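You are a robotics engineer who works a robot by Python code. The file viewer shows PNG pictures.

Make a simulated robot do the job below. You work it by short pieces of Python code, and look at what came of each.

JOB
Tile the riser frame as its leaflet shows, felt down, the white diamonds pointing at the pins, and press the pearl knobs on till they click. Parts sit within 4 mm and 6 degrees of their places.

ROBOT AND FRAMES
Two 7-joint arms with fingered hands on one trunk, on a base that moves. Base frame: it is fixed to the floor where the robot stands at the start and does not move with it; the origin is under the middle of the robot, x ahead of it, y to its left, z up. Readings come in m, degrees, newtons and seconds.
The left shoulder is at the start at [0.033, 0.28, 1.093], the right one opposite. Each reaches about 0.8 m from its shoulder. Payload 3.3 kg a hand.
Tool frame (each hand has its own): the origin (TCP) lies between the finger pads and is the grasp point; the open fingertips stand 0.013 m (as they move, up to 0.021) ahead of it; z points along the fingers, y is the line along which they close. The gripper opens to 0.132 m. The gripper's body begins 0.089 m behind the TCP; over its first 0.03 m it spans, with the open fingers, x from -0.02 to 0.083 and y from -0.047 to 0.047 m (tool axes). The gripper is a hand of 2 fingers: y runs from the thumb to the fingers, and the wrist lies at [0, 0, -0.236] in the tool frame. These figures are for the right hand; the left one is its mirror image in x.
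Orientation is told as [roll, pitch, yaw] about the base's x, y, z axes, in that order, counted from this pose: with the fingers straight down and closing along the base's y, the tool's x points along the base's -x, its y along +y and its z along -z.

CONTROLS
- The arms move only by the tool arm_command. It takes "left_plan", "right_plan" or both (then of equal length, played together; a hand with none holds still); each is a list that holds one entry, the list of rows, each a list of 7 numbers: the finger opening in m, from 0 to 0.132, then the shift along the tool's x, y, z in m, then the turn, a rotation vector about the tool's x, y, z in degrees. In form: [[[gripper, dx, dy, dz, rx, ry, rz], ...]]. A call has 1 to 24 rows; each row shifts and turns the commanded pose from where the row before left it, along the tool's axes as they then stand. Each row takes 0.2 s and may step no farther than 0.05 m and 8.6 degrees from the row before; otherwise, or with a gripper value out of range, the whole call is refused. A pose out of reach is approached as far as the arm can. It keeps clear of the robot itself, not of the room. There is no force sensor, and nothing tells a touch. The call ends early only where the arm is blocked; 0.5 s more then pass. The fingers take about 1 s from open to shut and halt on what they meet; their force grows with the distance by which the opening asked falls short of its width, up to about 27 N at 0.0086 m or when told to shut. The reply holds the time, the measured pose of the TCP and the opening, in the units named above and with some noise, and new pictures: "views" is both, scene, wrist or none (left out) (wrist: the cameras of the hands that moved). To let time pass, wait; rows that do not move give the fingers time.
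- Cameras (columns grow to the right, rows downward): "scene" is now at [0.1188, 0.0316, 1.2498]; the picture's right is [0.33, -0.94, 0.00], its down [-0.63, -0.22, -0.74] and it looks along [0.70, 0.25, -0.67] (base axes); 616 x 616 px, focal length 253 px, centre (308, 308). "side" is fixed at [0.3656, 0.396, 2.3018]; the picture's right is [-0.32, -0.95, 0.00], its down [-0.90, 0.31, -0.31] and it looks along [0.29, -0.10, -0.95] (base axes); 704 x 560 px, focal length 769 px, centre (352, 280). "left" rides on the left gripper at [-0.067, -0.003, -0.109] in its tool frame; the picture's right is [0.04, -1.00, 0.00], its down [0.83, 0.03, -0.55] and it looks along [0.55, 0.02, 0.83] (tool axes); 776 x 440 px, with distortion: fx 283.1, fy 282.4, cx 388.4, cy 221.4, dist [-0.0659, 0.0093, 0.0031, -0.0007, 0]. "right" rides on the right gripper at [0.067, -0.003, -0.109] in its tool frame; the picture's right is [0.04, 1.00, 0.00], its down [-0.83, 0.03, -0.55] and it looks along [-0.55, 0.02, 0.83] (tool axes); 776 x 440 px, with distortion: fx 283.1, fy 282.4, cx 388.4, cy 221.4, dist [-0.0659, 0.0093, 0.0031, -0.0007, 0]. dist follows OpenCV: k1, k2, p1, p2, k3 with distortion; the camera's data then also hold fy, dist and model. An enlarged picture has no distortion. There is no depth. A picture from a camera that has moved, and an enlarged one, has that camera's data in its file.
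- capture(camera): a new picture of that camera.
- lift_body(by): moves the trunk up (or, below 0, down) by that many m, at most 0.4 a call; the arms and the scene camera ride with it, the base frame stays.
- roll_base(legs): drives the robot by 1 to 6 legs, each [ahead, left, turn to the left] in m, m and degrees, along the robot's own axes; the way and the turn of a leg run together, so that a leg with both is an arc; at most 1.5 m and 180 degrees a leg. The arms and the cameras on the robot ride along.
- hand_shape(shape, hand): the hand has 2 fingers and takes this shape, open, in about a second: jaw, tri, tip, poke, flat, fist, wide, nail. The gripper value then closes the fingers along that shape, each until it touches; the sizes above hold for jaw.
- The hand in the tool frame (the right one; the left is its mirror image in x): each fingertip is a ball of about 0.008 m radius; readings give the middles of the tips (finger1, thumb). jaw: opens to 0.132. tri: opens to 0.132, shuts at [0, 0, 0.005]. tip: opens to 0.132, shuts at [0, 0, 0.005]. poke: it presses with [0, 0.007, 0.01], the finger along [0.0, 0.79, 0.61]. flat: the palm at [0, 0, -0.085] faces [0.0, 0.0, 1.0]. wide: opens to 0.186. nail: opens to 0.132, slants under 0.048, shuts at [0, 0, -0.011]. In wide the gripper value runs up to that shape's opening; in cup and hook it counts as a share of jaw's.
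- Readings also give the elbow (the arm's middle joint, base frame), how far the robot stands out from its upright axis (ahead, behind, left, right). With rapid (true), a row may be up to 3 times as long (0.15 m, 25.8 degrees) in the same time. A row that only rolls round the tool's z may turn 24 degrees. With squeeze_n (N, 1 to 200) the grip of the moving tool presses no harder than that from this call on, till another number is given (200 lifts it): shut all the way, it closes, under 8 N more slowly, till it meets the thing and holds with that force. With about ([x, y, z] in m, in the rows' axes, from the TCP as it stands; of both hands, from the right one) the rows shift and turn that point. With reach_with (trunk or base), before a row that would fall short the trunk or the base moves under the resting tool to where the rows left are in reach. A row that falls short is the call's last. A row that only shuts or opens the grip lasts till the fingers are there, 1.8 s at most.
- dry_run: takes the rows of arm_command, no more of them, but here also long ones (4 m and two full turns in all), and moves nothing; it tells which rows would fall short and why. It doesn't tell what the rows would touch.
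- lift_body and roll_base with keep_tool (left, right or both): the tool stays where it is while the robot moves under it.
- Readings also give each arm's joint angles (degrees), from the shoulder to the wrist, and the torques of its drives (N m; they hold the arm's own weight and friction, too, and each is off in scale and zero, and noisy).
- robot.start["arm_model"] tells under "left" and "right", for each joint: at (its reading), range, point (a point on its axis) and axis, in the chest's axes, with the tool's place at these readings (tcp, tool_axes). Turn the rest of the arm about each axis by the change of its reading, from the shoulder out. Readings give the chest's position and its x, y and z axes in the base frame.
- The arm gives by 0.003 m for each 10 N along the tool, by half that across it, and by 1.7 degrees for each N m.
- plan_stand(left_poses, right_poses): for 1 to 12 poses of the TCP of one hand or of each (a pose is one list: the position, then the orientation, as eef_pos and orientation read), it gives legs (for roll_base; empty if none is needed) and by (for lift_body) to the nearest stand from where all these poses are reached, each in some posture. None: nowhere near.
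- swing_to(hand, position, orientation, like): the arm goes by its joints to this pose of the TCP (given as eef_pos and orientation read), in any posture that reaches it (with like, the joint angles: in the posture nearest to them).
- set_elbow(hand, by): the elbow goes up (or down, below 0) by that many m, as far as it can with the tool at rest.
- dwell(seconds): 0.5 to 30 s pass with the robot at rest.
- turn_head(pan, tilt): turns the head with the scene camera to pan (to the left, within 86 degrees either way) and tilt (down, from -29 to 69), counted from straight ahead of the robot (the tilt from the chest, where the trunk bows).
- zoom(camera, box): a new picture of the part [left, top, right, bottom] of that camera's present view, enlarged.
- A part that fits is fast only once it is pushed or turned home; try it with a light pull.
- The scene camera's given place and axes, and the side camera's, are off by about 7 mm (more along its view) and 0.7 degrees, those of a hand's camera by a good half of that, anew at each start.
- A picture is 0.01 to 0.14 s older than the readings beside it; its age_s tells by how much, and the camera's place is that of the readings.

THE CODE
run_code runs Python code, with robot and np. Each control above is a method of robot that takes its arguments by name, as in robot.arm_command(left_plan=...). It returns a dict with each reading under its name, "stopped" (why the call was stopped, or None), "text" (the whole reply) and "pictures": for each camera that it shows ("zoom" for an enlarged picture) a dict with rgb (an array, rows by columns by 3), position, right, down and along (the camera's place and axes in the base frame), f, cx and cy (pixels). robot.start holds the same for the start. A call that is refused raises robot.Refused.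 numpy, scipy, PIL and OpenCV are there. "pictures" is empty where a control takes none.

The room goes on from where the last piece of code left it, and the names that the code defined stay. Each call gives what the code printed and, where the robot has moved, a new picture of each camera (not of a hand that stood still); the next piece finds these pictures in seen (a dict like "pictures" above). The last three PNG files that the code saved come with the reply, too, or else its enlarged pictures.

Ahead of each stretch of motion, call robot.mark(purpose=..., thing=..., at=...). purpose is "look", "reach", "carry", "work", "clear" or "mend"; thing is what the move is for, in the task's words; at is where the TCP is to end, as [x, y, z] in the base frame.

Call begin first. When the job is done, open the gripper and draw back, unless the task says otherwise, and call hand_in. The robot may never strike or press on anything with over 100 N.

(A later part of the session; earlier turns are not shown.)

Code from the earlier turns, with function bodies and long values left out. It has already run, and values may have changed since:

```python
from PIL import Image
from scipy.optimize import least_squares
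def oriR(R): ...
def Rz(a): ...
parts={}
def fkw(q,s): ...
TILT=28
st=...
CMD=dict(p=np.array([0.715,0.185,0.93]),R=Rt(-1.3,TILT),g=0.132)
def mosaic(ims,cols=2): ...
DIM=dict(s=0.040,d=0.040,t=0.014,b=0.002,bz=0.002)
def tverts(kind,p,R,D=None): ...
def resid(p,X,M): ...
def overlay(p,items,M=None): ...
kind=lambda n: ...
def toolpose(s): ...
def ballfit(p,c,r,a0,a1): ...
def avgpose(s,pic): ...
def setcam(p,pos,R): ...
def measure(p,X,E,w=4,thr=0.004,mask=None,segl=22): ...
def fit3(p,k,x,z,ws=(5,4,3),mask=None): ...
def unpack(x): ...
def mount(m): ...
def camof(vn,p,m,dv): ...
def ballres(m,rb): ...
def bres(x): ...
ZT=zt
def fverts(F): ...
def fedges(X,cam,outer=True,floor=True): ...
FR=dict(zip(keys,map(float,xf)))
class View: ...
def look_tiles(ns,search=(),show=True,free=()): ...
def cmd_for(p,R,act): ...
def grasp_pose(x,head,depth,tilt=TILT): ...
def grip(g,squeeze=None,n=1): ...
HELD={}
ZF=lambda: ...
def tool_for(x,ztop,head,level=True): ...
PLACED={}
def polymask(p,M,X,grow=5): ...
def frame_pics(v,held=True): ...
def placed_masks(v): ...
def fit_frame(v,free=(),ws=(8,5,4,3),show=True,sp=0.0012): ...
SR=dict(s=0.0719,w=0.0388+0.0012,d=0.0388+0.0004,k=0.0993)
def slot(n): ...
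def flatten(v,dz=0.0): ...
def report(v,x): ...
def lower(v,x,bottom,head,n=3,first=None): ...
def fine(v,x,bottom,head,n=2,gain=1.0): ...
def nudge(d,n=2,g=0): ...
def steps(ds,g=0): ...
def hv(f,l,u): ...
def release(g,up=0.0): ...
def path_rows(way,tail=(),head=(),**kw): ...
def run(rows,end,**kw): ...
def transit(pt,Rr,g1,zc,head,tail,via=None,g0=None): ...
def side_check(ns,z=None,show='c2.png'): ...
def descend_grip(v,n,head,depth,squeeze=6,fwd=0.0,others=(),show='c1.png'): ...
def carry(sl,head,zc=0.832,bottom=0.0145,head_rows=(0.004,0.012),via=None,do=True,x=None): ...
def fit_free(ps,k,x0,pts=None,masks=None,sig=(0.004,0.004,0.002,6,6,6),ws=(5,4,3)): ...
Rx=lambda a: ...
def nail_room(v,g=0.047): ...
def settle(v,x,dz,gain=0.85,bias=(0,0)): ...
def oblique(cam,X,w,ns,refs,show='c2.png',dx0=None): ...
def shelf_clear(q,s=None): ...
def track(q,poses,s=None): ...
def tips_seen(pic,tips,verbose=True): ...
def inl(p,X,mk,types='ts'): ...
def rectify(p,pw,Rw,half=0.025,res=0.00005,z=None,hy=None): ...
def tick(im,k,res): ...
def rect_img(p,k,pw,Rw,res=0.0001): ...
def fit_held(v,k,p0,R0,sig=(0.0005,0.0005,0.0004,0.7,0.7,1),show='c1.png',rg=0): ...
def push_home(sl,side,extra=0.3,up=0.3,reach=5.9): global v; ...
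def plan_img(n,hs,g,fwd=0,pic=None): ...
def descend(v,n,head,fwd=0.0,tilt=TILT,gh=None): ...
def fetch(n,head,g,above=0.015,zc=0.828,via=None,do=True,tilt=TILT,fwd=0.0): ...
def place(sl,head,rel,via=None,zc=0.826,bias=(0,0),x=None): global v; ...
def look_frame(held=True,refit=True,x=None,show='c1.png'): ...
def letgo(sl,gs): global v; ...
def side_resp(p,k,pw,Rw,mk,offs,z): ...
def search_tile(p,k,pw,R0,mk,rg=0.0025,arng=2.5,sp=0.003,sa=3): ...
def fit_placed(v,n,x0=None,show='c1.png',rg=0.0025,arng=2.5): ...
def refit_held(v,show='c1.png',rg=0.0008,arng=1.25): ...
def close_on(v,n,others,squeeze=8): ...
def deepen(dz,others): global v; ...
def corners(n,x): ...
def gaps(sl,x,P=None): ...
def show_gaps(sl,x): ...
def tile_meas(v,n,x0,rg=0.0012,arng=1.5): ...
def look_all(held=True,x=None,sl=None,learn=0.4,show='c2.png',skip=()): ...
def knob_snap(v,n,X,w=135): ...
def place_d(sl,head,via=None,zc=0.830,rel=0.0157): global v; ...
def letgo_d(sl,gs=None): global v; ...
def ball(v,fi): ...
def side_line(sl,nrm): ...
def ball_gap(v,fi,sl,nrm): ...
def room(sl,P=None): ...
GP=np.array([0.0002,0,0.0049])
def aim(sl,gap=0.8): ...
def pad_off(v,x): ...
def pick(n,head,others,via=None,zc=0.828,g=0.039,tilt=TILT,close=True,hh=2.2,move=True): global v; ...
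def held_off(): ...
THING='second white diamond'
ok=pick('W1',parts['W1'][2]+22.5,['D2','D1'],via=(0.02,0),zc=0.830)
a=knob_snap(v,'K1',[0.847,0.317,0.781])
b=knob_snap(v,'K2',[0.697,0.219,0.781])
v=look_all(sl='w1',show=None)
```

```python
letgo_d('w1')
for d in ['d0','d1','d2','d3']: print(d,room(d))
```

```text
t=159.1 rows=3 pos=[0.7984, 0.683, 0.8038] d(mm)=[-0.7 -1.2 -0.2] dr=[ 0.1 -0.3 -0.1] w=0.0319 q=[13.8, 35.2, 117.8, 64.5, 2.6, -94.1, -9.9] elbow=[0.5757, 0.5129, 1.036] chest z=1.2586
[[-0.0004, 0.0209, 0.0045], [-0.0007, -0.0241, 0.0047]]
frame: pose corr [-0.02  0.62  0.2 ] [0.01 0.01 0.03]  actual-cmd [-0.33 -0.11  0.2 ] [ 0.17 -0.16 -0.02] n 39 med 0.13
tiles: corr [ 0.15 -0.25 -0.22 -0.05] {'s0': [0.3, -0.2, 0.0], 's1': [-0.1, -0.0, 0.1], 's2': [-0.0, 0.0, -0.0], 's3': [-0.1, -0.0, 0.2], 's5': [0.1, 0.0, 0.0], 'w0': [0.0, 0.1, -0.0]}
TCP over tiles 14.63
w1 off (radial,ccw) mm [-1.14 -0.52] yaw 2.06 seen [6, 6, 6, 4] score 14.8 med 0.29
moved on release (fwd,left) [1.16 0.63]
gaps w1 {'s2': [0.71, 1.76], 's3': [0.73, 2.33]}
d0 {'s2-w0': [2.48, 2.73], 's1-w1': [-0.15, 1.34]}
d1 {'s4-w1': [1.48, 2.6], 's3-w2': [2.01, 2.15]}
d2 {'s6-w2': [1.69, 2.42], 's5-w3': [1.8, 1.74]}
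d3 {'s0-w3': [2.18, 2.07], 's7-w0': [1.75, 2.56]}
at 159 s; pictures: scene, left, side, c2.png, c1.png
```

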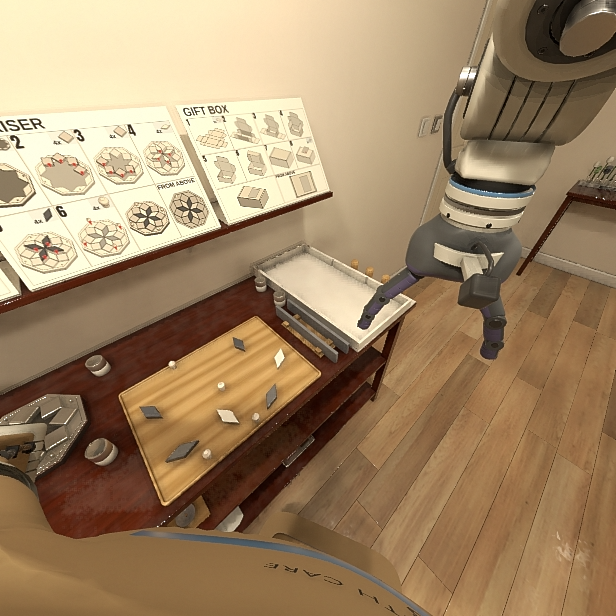

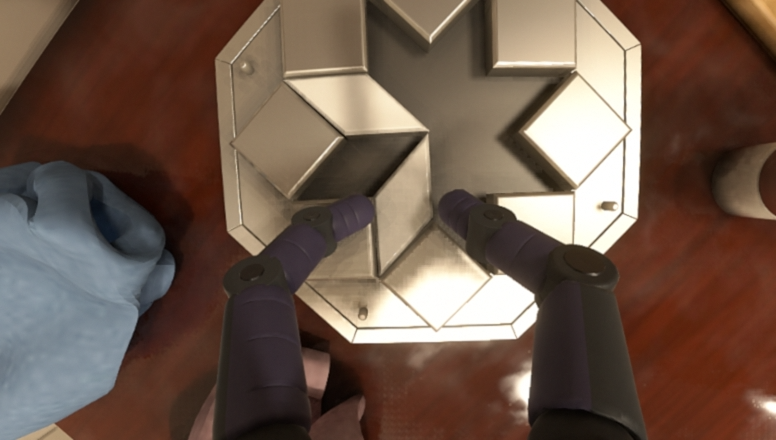

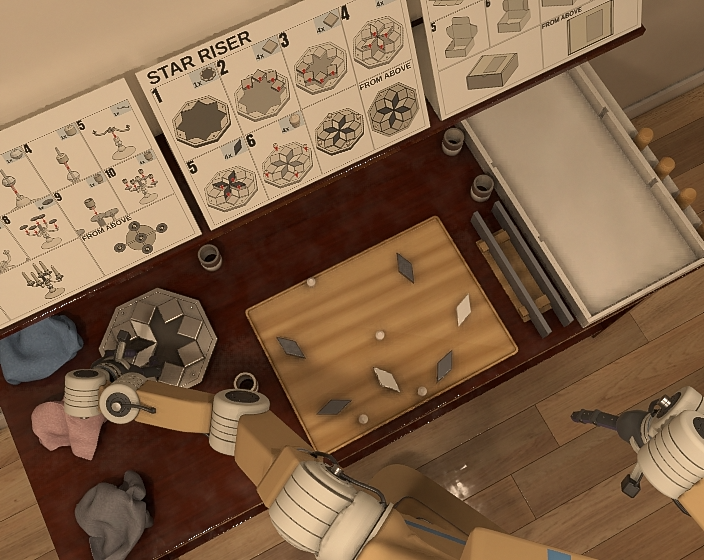

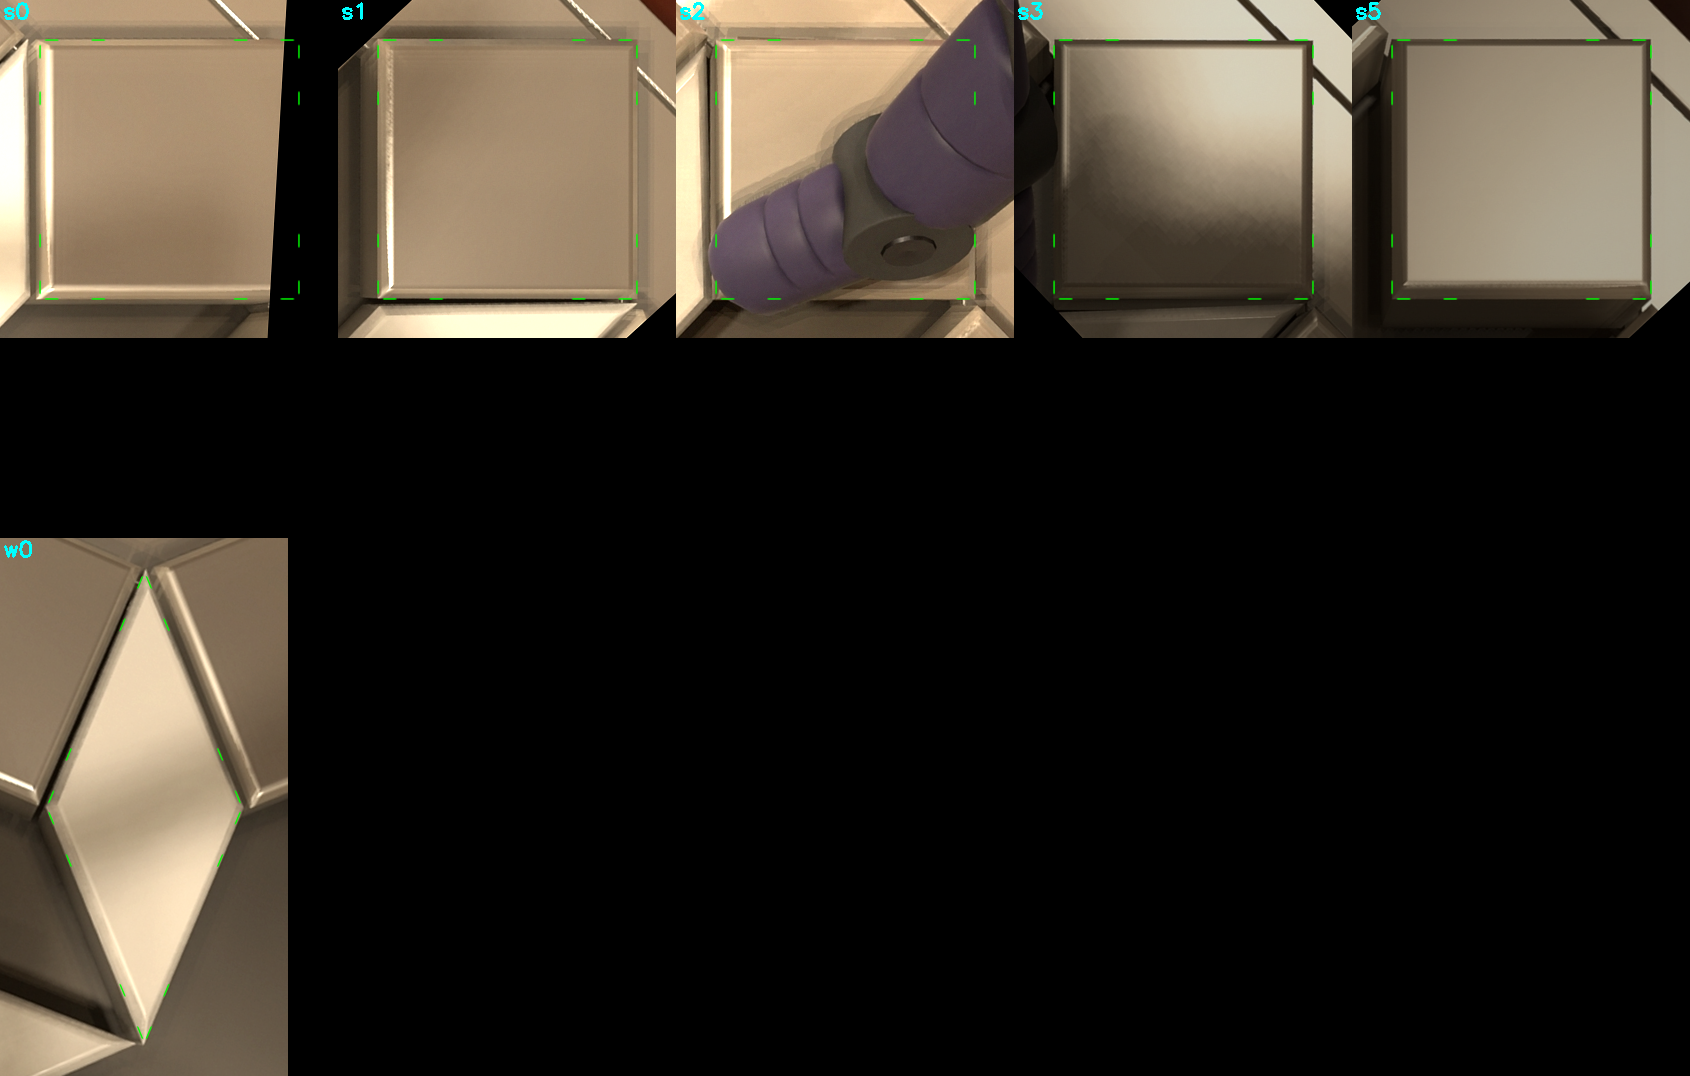

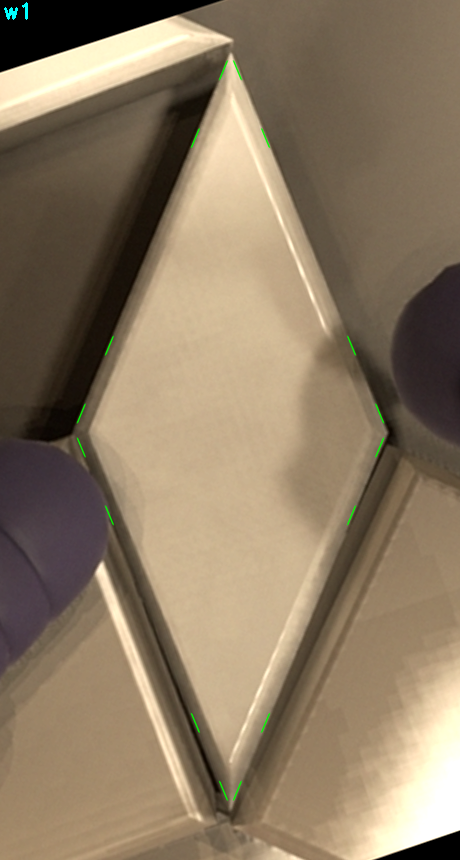

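```python
def unit(a): return np.array([np.cos(np.radians(a)),np.sin(np.radians(a))])
def beside(sl,fi,nrm,along,gap=2.3,up=2.5,h=0.8):
    """bring fingertip fi down beside that side of the tile; along: mm from the side's middle towards the frame's middle"""
    global v
    m,n,e=side_line(sl,nrm); e=e*np.sign(e@(np.array([FR['x'],FR['y']])-m))
    tb=np.r_[m+n*(0.0075+0.0008*fi+gap*1e-3)+e*along*1e-3,ZF()+DIM['t']+h*1e-3]; d=(tb-ball(v,fi))*1e3; print('move',d.round(1))
    robot.mark(purpose='work',thing=THING,at=list(map(float,CMD['p']+d*1e-3-np.r_[n,0]*0.004)))
    steps([np.r_[d[:2]*0.05,up],np.r_[d[:2]*0.7,0],np.r_[d[:2]*0.25,-up],[0,0,d[2]*0.7],[0,0,d[2]*0.3]],g=CMD['g'])
    v=look_all(held=False,show=None); return ball_gap(v,fi,sl,nrm)
def shove(sl,fi,nrm,by,up=0):
    global v
    m,n,e=side_line(sl,nrm); d=ball_gap(v,fi,sl,nrm)+0.3+by
    steps([np.r_[-n*d*0.55,up],np.r_[-n*d*0.3,0],np.r_[-n*d*0.15,0]],g=CMD['g'])
    x0=PLACED[sl]+np.r_[-n*by*0.6e-3,0]; v=look_all(held=False,skip=[sl],show=None); PLACED[sl],_=fit_placed(v,sl,x0); show_gaps(sl,PLACED[sl]); ball_gap(v,fi,sl,nrm)
    for d in ['d0','d1','d2','d3']:
        if d not in PLACED: print(d,room(d))
g=beside('w1',0,unit(9.4),-7)
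if 0.3<g<4.5: shove('w1',0,unit(9.4),1.5)
```

```text
move [ 12.2 -21.8  -9.6]
t=160.7 rows=5 pos=[0.8107, 0.6605, 0.7951] d(mm)=[-0.5 -1.9  0.7] dr=[ 0.2 -0.1  0.1] w=0.0303 q=[16.4, 33.0, 114.5, 65.1, 3.2, -91.9, -8.4] elbow=[0.576, 0.4974, 1.0331] chest z=1.2586
frame: pose corr [-0.43  0.21 -0.6 ] [ 0.01  0.02 -0.02]  actual-cmd [-0.64 -1.57 -0.19] [ 0.08 -0.03  0.01] n 38 med 0.21
tiles: corr [ 0.22 -0.23 -0.21 -0.11] {'s6': [0.1, -0.2, -0.0], 's0': [-0.1, 0.1, -0.1], 's1': [0.0, 0.2, -0.4], 's3': [-0.0, -0.1, 0.0], 's5': [0.0, 0.0, -0.0], 'w0': [-0.0, -0.1, -0.2], 'w1': [-0.0, 0.1, -0.2]}
TCP over tiles 4.62
ball over top 0.36 gap to side 1.86 along side 5.6
ball over top 0.36 gap to side 1.86 along side 5.6
t=161.6 rows=3 pos=[0.8086, 0.662, 0.7942] d(mm)=[ 0.9  0.3 -0.2] dr=[ 0.2 -0.1  0.1] w=0.0303 q=[16.3, 32.8, 115.0, 65.7, 3.1, -92.2, -8.7] elbow=[0.5765, 0.4953, 1.0328] chest z=1.2586
frame: pose corr [-0.42 -0.31 -0.09] [-0.    0.01  0.03]  actual-cmd [-0.02  0.18 -0.57] [ 0.12  0.   -0.02] n 39 med 0.15
tiles: corr [ 0.12 -0.17 -0.17 -0.08] {'s6': [0.1, -0.1, -0.0], 's0': [-0.1, 0.0, -0.2], 's1': [0.0, 0.2, -0.2], 's3': [-0.0, -0.0, -0.1], 's5': [0.0, 0.0, -0.0], 'w0': [0.0, -0.0, -0.3]}
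TCP over tiles 4.28
w1 off (radial,ccw) mm [-0.76 -0.18] yaw 1.5 seen [6, 6, 3, 6] score 13.9 med 0.7
gaps w1 {'s2': [0.92, 1.57], 's3': [0.61, 1.83]}
ball over top 0.02 gap to side -0.48 along side 7.3
d0 {'s2-w0': [2.51, 2.66], 's1-w1': [0.62, 1.8]}
d1 {'s4-w1': [1.4, 2.12], 's3-w2': [1.97, 2.13]}
d2 {'s6-w2': [1.76, 2.49], 's5-w3': [1.78, 1.73]}
d3 {'s0-w3': [2.14, 2.08], 's7-w0': [1.8, 2.51]}
at 162 s; pictures: scene, left, side, c1.png
```

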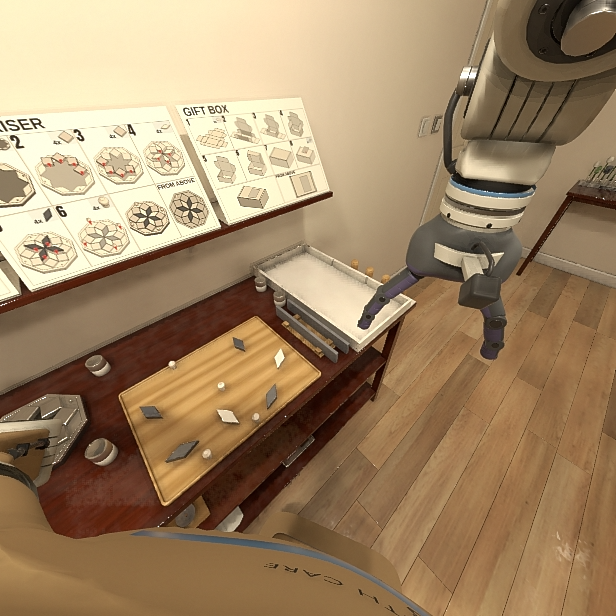

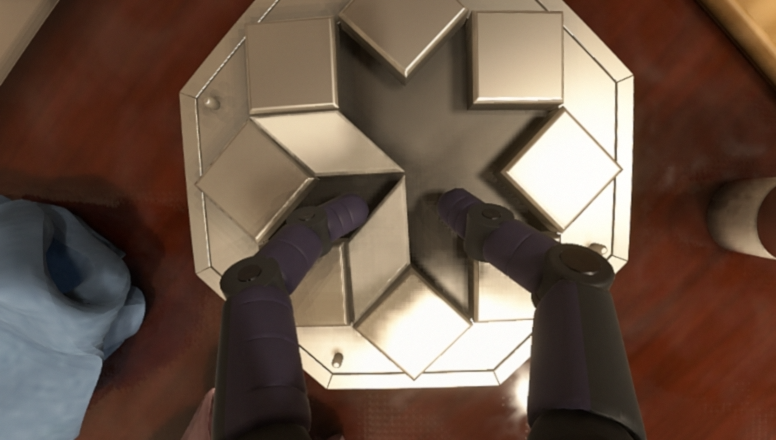

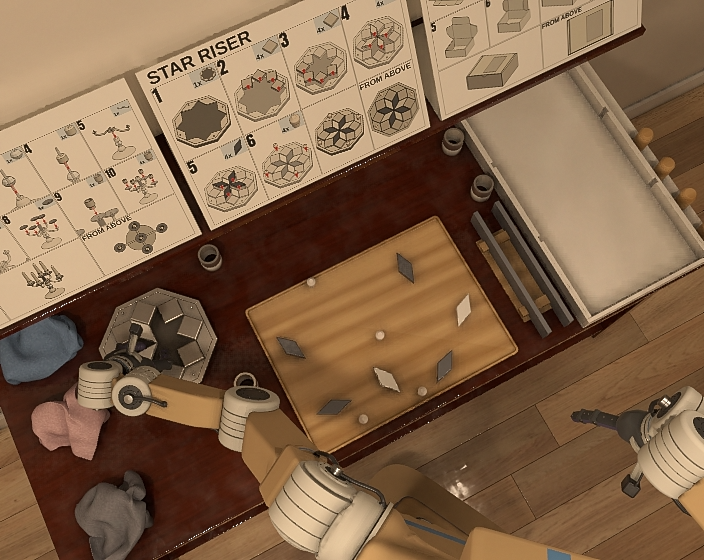

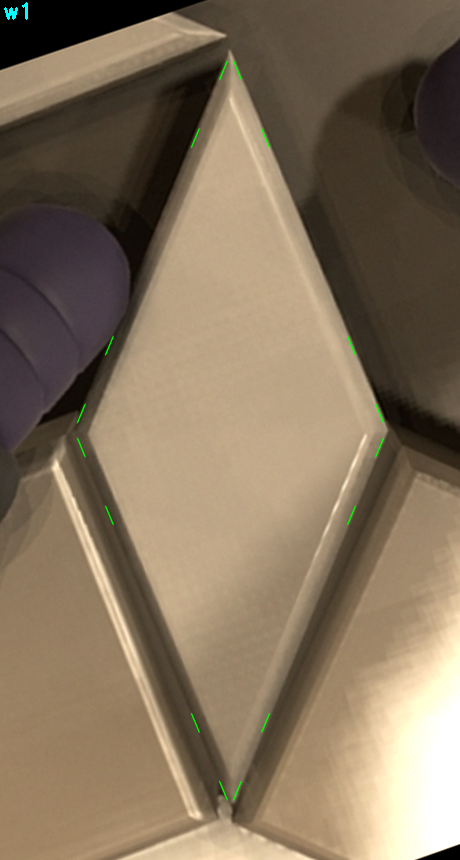

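```python
steps([np.r_[-unit(9.4)*0.85,0],np.r_[-unit(9.4)*0.4,0]],g=CMD['g'])
x0=PLACED['w1']+np.r_[-unit(9.4)*0.7e-3,-1]; v=look_all(held=False,skip=['w1'],show=None); PLACED['w1'],_=fit_placed(v,'w1',x0); show_gaps('w1',PLACED['w1']); ball_gap(v,0,'w1',unit(9.4))
for d in ['d0','d1','d2','d3']: print(d,room(d))
```

```text
t=162.1 rows=2 pos=[0.8057, 0.6623, 0.7947] d(mm)=[-0.7  0.8  0.3] dr=[ 0.2 -0.1  0.1] w=0.0303 q=[16.4, 32.4, 115.0, 66.3, 3.0, -92.5, -8.8] elbow=[0.5751, 0.4938, 1.0348] chest z=1.2586
frame: pose corr [ 0.17  0.06 -0.01] [0.   0.01 0.02]  actual-cmd [-0.31  0.21 -0.29] [ 0.12 -0.04 -0.01] n 37 med 0.19
tiles: corr [ 0.15 -0.18 -0.09 -0.02] {'s6': [0.1, -0.1, 0.0], 's0': [-0.1, 0.2, -0.0], 's1': [0.1, -0.4, 0.2], 's3': [-0.0, 0.0, 0.0], 's5': [-0.0, -0.0, 0.0], 'w0': [-0.0, 0.1, -0.2]}
TCP over tiles 4.64
w1 off (radial,ccw) mm [0.1  0.99] yaw 0.07 seen [6, 6, 3, 6] score 13.6 med 0.67
gaps w1 {'s2': [1.81, 1.44], 's3': [0.07, 0.27]}
ball over top 0.39 gap to side -0.34 along side 7.5
d0 {'s2-w0': [2.49, 2.61], 's1-w1': [2.92, 3.05]}
d1 {'s4-w1': [0.81, 0.51], 's3-w2': [1.99, 2.14]}
d2 {'s6-w2': [1.8, 2.52], 's5-w3': [1.79, 1.73]}
d3 {'s0-w3': [2.15, 2.1], 's7-w0': [1.87, 2.54]}
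at 162 s; pictures: scene, side, c1.png
```

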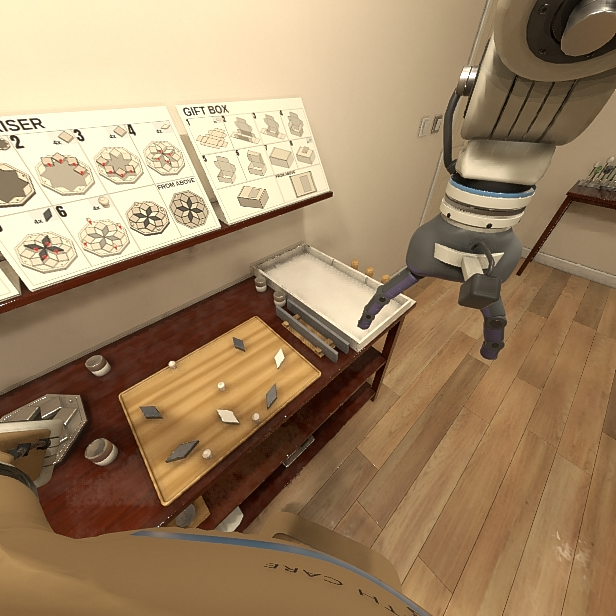

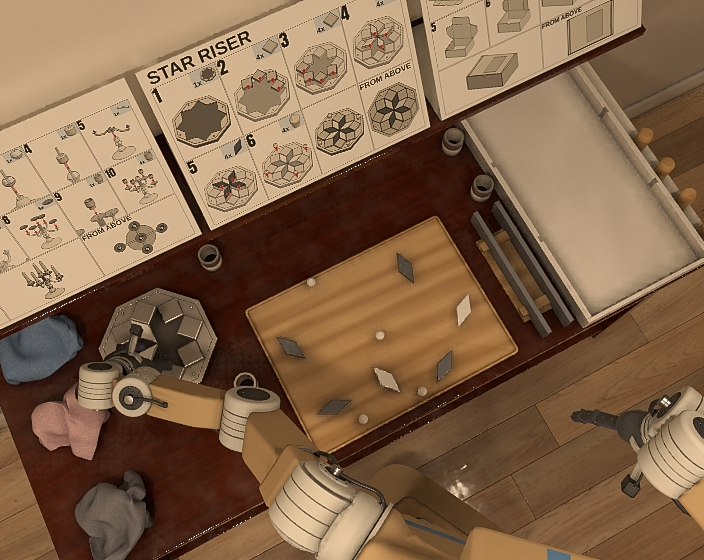

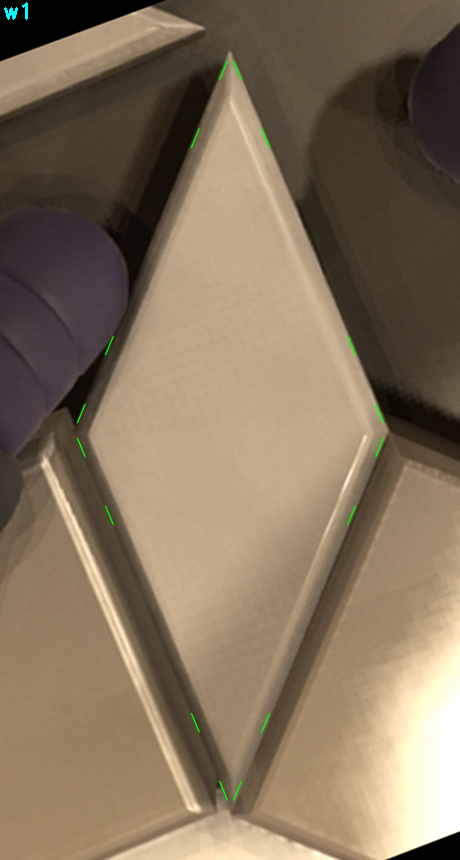

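```python
THING='third white diamond'
parts['W3']=[0.6939,0.0363,-36.8]
print(fetch('W3',parts['W3'][2]+22.5,0.039,zc=0.832,via=(0.05,0),do=False))
ok=pick('W3',parts['W3'][2]+22.5,['D4','D1'],via=(0.05,0),zc=0.832)
print(ok)
```

```text
('every row is in reach', 22)
t=167.4 rows=21 pos=[0.691, 0.0376, 0.7958] d(mm)=[-1.3  1.4 -0.1] dr=[ 0.   0.  -0.2] w=0.0374 q=[28.4, 3.2, -33.7, 69.6, 45.9, -77.8, 113.5] elbow=[0.4957, 0.3026, 1.0097] chest z=1.2592
pose corr [ 0.35  1.02 -0.45] [ 0.    0.06 -0.18]  actual-cmd [-1.24  1.77 -0.89] [ 0.07  0.1  -0.41]
  W3 [  0.6935   0.0373 -36.8746] vs map [-0.36  1.04 -0.07] n 55 med 0.22
  D4 [  0.5961   0.1128 -44.2721] vs map [ 0.16 -2.21 -0.07] n 13 med 1.15
  D1 [0.8182 0.1196 9.4559] vs map [-0.32  0.2   0.12] n 50 med 0.38
t=168.3 rows=3 pos=[0.6926, 0.0359, 0.781] d(mm)=[-0.1 -0.2 -1.1] dr=[ 0.1  0.1 -0.3] w=0.0374 q=[27.8, 1.5, -31.0, 66.2, 43.4, -73.9, 114.2] elbow=[0.487, 0.3029, 1.0082] chest z=1.2592
pose corr [ 0.22  0.76 -0.55] [0.   0.01 0.03]  actual-cmd [-0.18  0.36 -1.59] [ 0.15  0.12 -0.28]
  W3 [  0.6941   0.0368 -36.7101] vs map [ 0.52 -0.57  0.16] n 53 med 0.22
  D4 [  0.596    0.1151 -44.213 ] vs map [ 0.05  0.08 -0.01] n 3 med 0.43
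  D1 [0.8184 0.1191 9.4335] vs map [-0.11 -0.25  0.09] n 40 med 0.41
tile from pads fwd,left -0.73 0.67 TCP over top 1.69
t=168.8 rows=2 pos=[0.6923, 0.0369, 0.7828] d(mm)=[0.  0.3 0.3] dr=[ 0.   0.  -0.2] w=0.0374 q=[27.6, 1.8, -31.3, 66.9, 43.9, -74.3, 114.0] elbow=[0.4878, 0.3045, 1.0108] chest z=1.2592
pose corr [ 0.58  0.42 -0.6 ] [0.01 0.   0.01]  actual-cmd [ 0.22  1.22 -0.63] [ 0.13  0.05 -0.2 ]
  W3 [  0.694    0.0366 -36.6633] vs map [ 0.42 -0.7   0.21] n 55 med 0.24
  D4 [  0.596    0.115  -44.2061] vs map [ 0.06  0.03 -0.  ] n 6 med 0.88
  D1 [0.8183 0.1192 9.3844] vs map [-0.19 -0.13  0.05] n 39 med 0.46
tile from pads fwd,left -0.42 -0.75 TCP over top 3.04
t=169.4 rows=2 pos=[0.6903, 0.0361, 0.7813] d(mm)=[-1.6 -0.2 -0.6] dr=[ 0.   0.  -0.3] w=0.0374 q=[27.7, 1.6, -31.4, 66.7, 43.9, -74.2, 114.1] elbow=[0.4886, 0.3019, 1.0074] chest z=1.2592
pose corr [ 0.83  0.67 -0.56] [ 0.01 -0.    0.02]  actual-cmd [-0.87  0.57 -0.61] [ 0.1   0.09 -0.25]
  W3 [  0.6939   0.0367 -36.7039] vs map [ 0.33 -0.64  0.17] n 55 med 0.25
  D4 [  0.596    0.1151 -44.2152] vs map [ 0.05  0.07 -0.01] n 4 med 0.63
  D1 [0.8183 0.1191 9.3945] vs map [-0.21 -0.22  0.06] n 40 med 0.51
tile from pads fwd,left 0.68 0.57 TCP over top 2.43
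t=170.7 rows=1 pos=[0.6905, 0.0363, 0.7811] d(mm)=[-1.4  0.  -0.8] dr=[ 0.1 -0.  -0.3] w=0.0242 q=[27.7, 1.6, -31.4, 66.7, 43.9, -74.2, 114.1] elbow=[0.4886, 0.3019, 1.0074] chest z=1.2592
[[-0.0006, 0.0205, 0.0045], [-0.0006, -0.02, 0.0051]]
pose corr [ 0.64  0.49 -0.03] [0. 0. 0.]  actual-cmd [-0.88  0.57 -0.32] [ 0.15  0.09 -0.24]
numpy/_core/fromnumeric.py:3860: RuntimeWarning: Mean of empty slice.
  return _methods._mean(a, axis=axis, dtype=dtype,
numpy/_core/_methods.py:144: RuntimeWarning: invalid value encountered in scalar divide
  ret = ret.dtype.type(ret / rcount)
  D4 [  0.596    0.115  -44.2045] vs map [0. 0. 0.] n 0 med nan
  D1 [0.8184 0.1192 9.3863] vs map [-0.12 -0.1   0.05] n 39 med 0.53
held: moved [-0.3  -0.09] 0.21 dz 0.14 in tool [-0.98  0.41  3.59] score 11.8 med 0.13
TCP over top 2.72
held tile top from pads (fwd,left,up) [0.43 0.41 1.71] tips [-0.6  0.3  4.8]
True
at 171 s; pictures: scene, left, side, c0.png, c1.png
```

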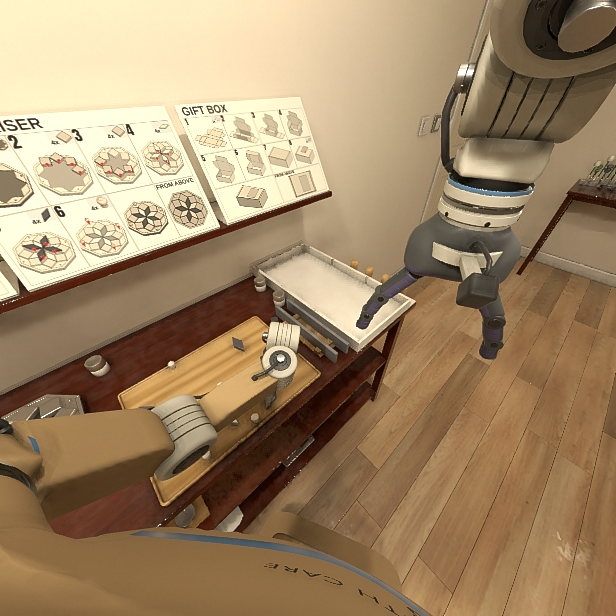

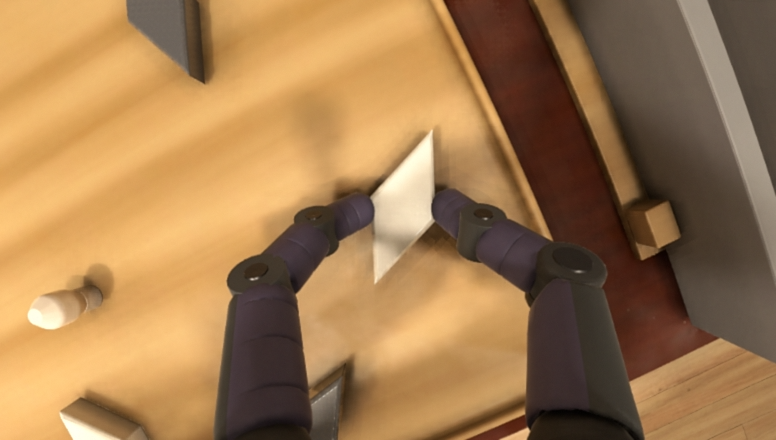

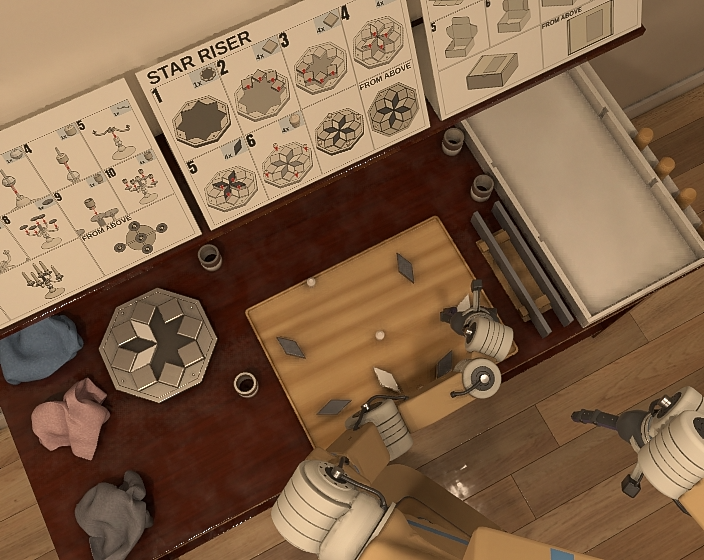

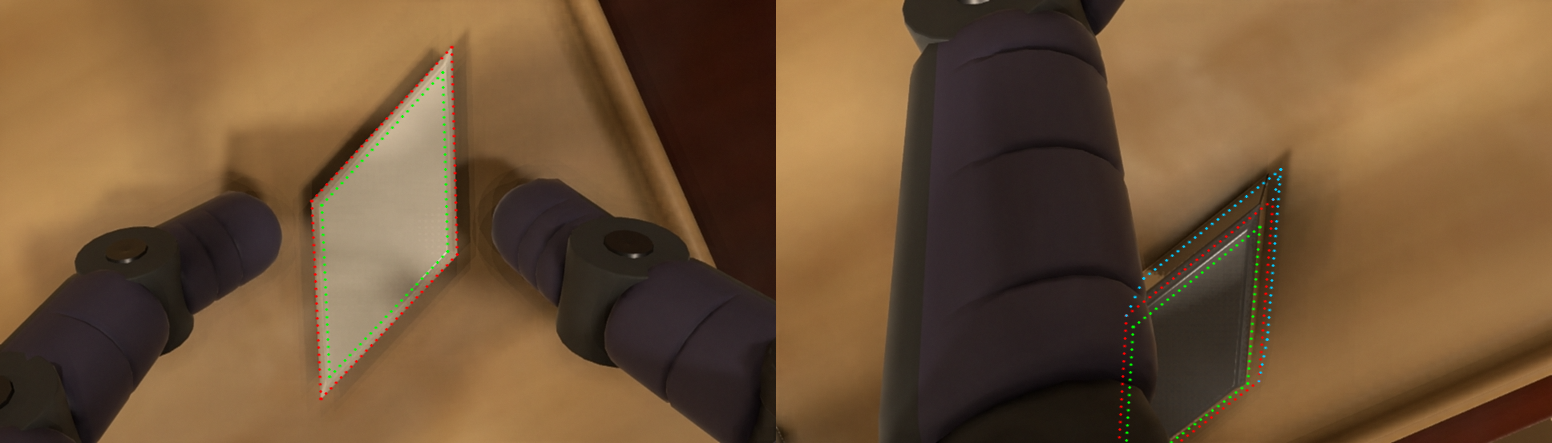

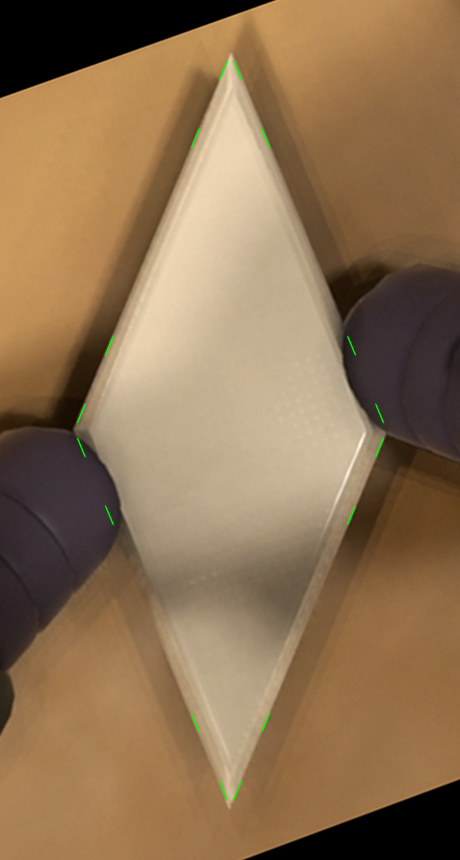

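```python
a=knob_snap(v,'K2',[0.697,0.219,0.781]); Image.fromarray(a['rgb']).save('c0.png')
def place_d(sl,head,via=None,zc=0.830,rel=0.016,lead=True):
    global v
    carry(sl,head,zc=zc,via=via,bottom=0.0178,x=aim(sl)); print('shelf',shelf_clear(np.array(st['left_joint angles'])))
    if st['left_width']<0.022: print('LOST'); return
    v=look_all(sl=sl); x=aim(sl); sh=0.4-1.5*held_off()[0]
    if np.linalg.norm(v.held[0][:2]-x[:2])>0.004: print('far off, stopped'); return
    settle(v,x,ZF()+DIM['t']+rel-v.p[2],gain=0.7,bias=(-0.4*sh if lead else 0,0)); v=look_all(sl=sl); print('expected shift',round(0.4-1.5*held_off()[0],2))
print(carry('w3',-36,zc=0.830,via=(0.05,0),bottom=0.0178,do=False))
place_d('w3',-36,via=(0.05,0))
```

```text
('every row is in reach', 20)
t=175.6 rows=20 pos=[0.8397, 0.6155, 0.8097] d(mm)=[-0.4 -0.8  0.1] dr=[ 0.1  0.2 -0.1] w=0.0249 q=[21.2, 29.6, 106.5, 70.6, -2.0, -93.1, 2.1] elbow=[0.5804, 0.4675, 1.032] chest z=1.2577
shelf [0.124 0.057]
frame: pose corr [0.08 0.22 0.69] [0.01 0.01 0.07]  actual-cmd [-0.45 -0.67  0.63] [0.12 0.2  0.06] n 43 med 0.16
tiles: corr [ 0.09 -0.2  -0.18 -0.05] {'s6': [0.0, -0.0, -0.0], 's7': [0.1, -0.1, 0.3], 's0': [-0.1, 0.2, 0.2], 's1': [-0.1, 0.3, 0.0], 's3': [0.0, 0.0, -0.1], 's4': [-0.0, 0.1, 0.2], 'w1': [-0.1, -0.1, -0.0]}
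held: moved [ 0.19 -0.16] -0.08 dz 0.13 in tool [-1.2   0.4   3.71] score 13.4 med 0.14
gaps w3 {'s6': [-0.49, -0.1], 's7': [0.94, 0.68]}
tile-slot mm [ 0.32 -1.62] in hand axes (fwd,left) [ 1.22 -1.11] yaw -0.09 bottom over floor 17.94
TCP over tiles 20.66
held tile top from pads (fwd,left,up) [0.68 0.4  1.71] tips [-0.6  0.3  4.8]
ask [-0.02  0.98] -4.66 0
t=176.4 rows=3 pos=[0.8388, 0.6154, 0.805] d(mm)=[-1.3 -1.9  0.1] dr=[ 0.1  0.2 -0.1] w=0.0249 q=[21.0, 29.7, 106.9, 69.4, -2.1, -92.2, 1.8] elbow=[0.5827, 0.4722, 1.034] chest z=1.2577
frame: pose corr [-0.06 -0.21  0.02] [0.   0.01 0.08]  actual-cmd [-0.52 -1.39  0.62] [0.13 0.18 0.04] n 43 med 0.14
tiles: corr [ 0.12 -0.16 -0.19 -0.05] {'s6': [0.0, 0.0, -0.0], 's7': [0.1, -0.1, -0.3], 's0': [-0.1, 0.2, 0.1], 's1': [0.0, 0.1, -0.0], 's3': [0.0, 0.0, -0.1], 's4': [-0.1, 0.1, -0.6], 'w1': [-0.1, -0.1, 0.1]}
held: moved [0.02 0.05] -0.01 dz 0.17 in tool [-1.18  0.45  3.7 ] score 13.7 med 0.15
gaps w3 {'s6': [-0.21, 0.15], 's7': [0.91, 0.7]}
tile-slot mm [ 0.27 -1.26] in hand axes (fwd,left) [ 0.97 -0.85] yaw -0.1 bottom over floor 13.26
TCP over tiles 15.98
held tile top from pads (fwd,left,up) [0.66 0.45 1.71] tips [-0.6  0.3  4.8]
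expected shift -0.6
at 176 s; pictures: scene, left, side, c0.png, c2.png, c1.png
```

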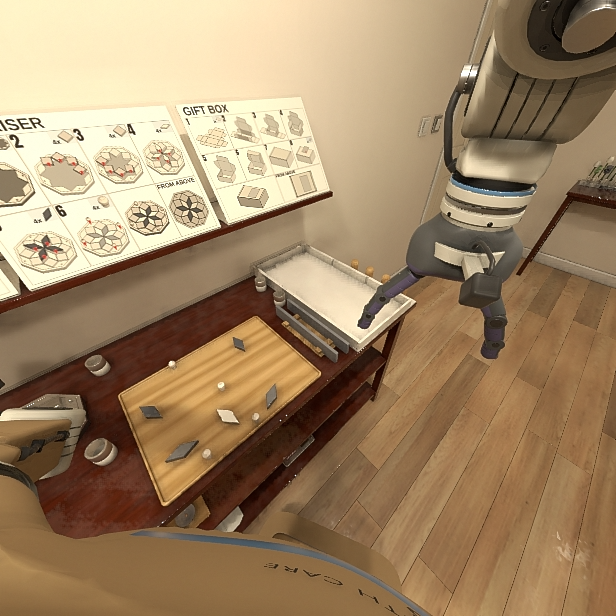

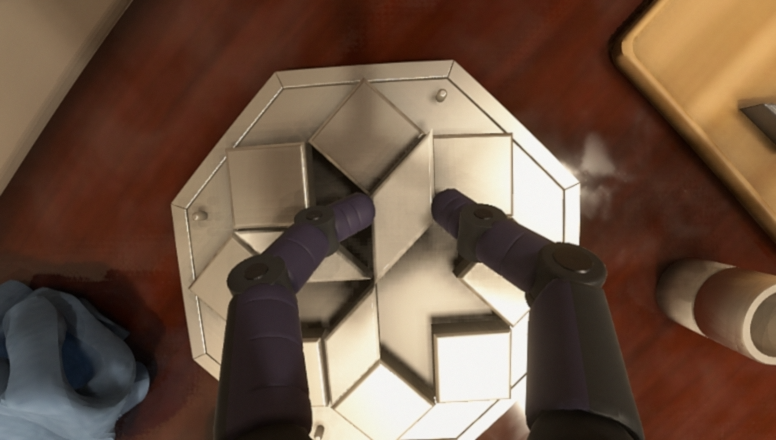

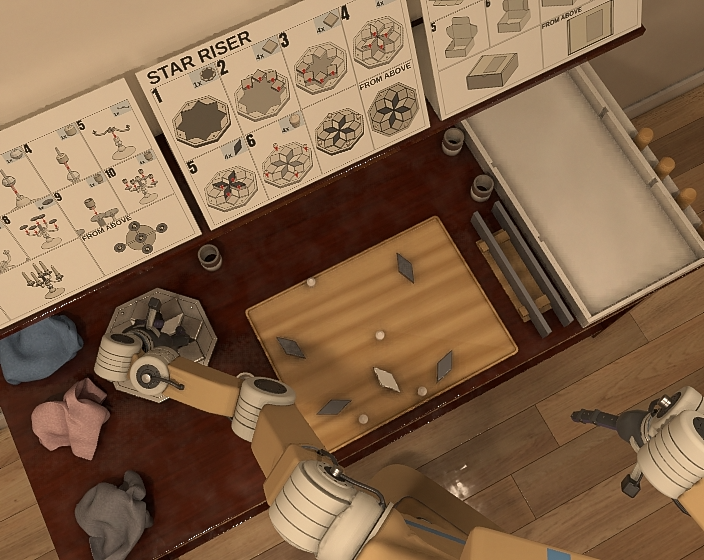

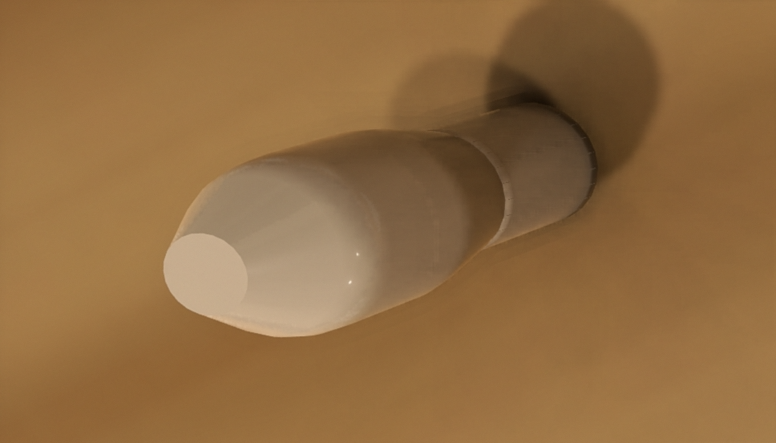

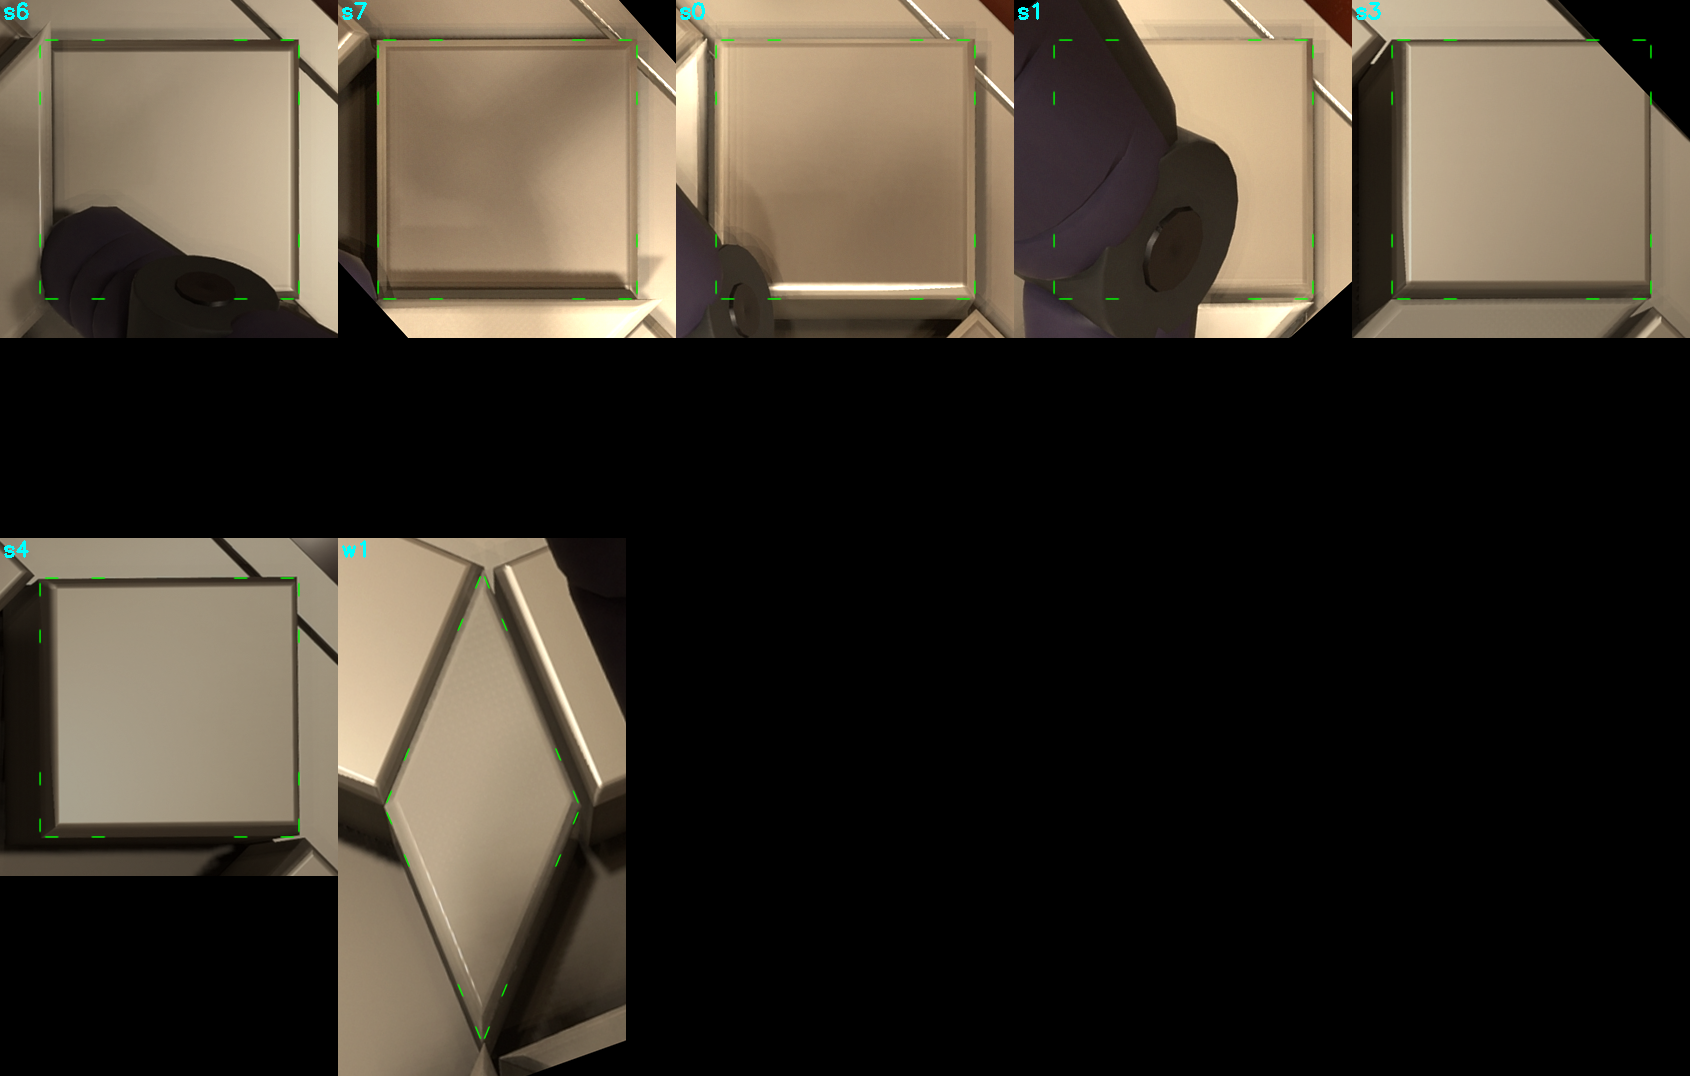

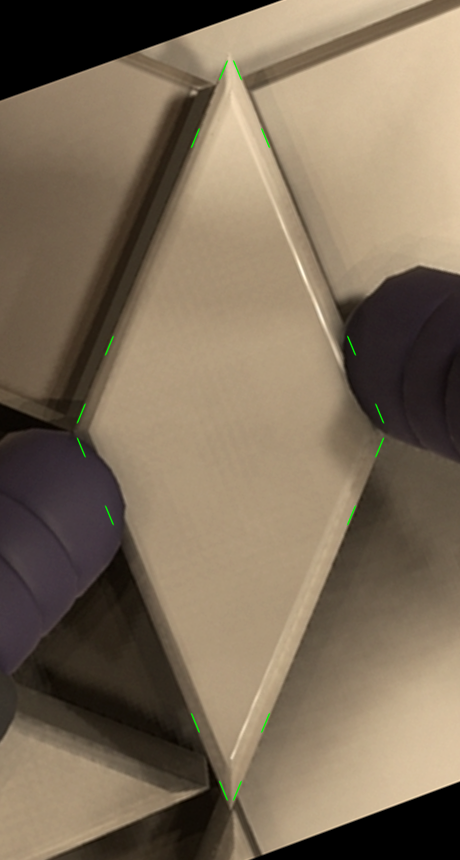

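```python
steps([hv(-0.55,0.55,0),hv(0,0,0)]); v=look_all(sl='w3',show=None); held_off()
```

```text
t=177.0 rows=2 pos=[0.8385, 0.6158, 0.8044] d(mm)=[-1.5 -2.2 -0.5] dr=[ 0.1  0.2 -0.1] w=0.0248 q=[20.9, 29.8, 107.1, 69.4, -2.1, -92.3, 1.7] elbow=[0.5767, 0.4718, 1.032] chest z=1.2577
frame: pose corr [-0.16  0.25  0.64] [0.01 0.01 0.1 ]  actual-cmd [-0.74 -0.96  0.68] [0.09 0.2  0.03] n 44 med 0.16
tiles: corr [ 0.09 -0.19 -0.15 -0.03] {'s6': [0.0, -0.0, 0.0], 's7': [0.0, -0.1, -0.0], 's0': [-0.0, 0.1, 0.1], 's1': [0.0, -0.0, 0.1], 's3': [0.0, 0.1, -0.2], 's4': [-0.1, 0.1, -0.1], 'w1': [-0.1, -0.1, 0.2]}
held: moved [0.03 0.02] -0.08 dz 0.23 in tool [-1.19  0.48  3.7 ] score 13.7 med 0.2
gaps w3 {'s6': [0.53, 0.85], 's7': [1.11, 0.85]}
tile-slot mm [-0.08 -0.1 ] in hand axes (fwd,left) [-0.   -0.12] yaw -0.16 bottom over floor 13.36
TCP over tiles 16.09
held tile top from pads (fwd,left,up) [0.68 0.48 1.71] tips [-0.6  0.3  4.8]
at 177 s; pictures: scene, side, c1.png
```

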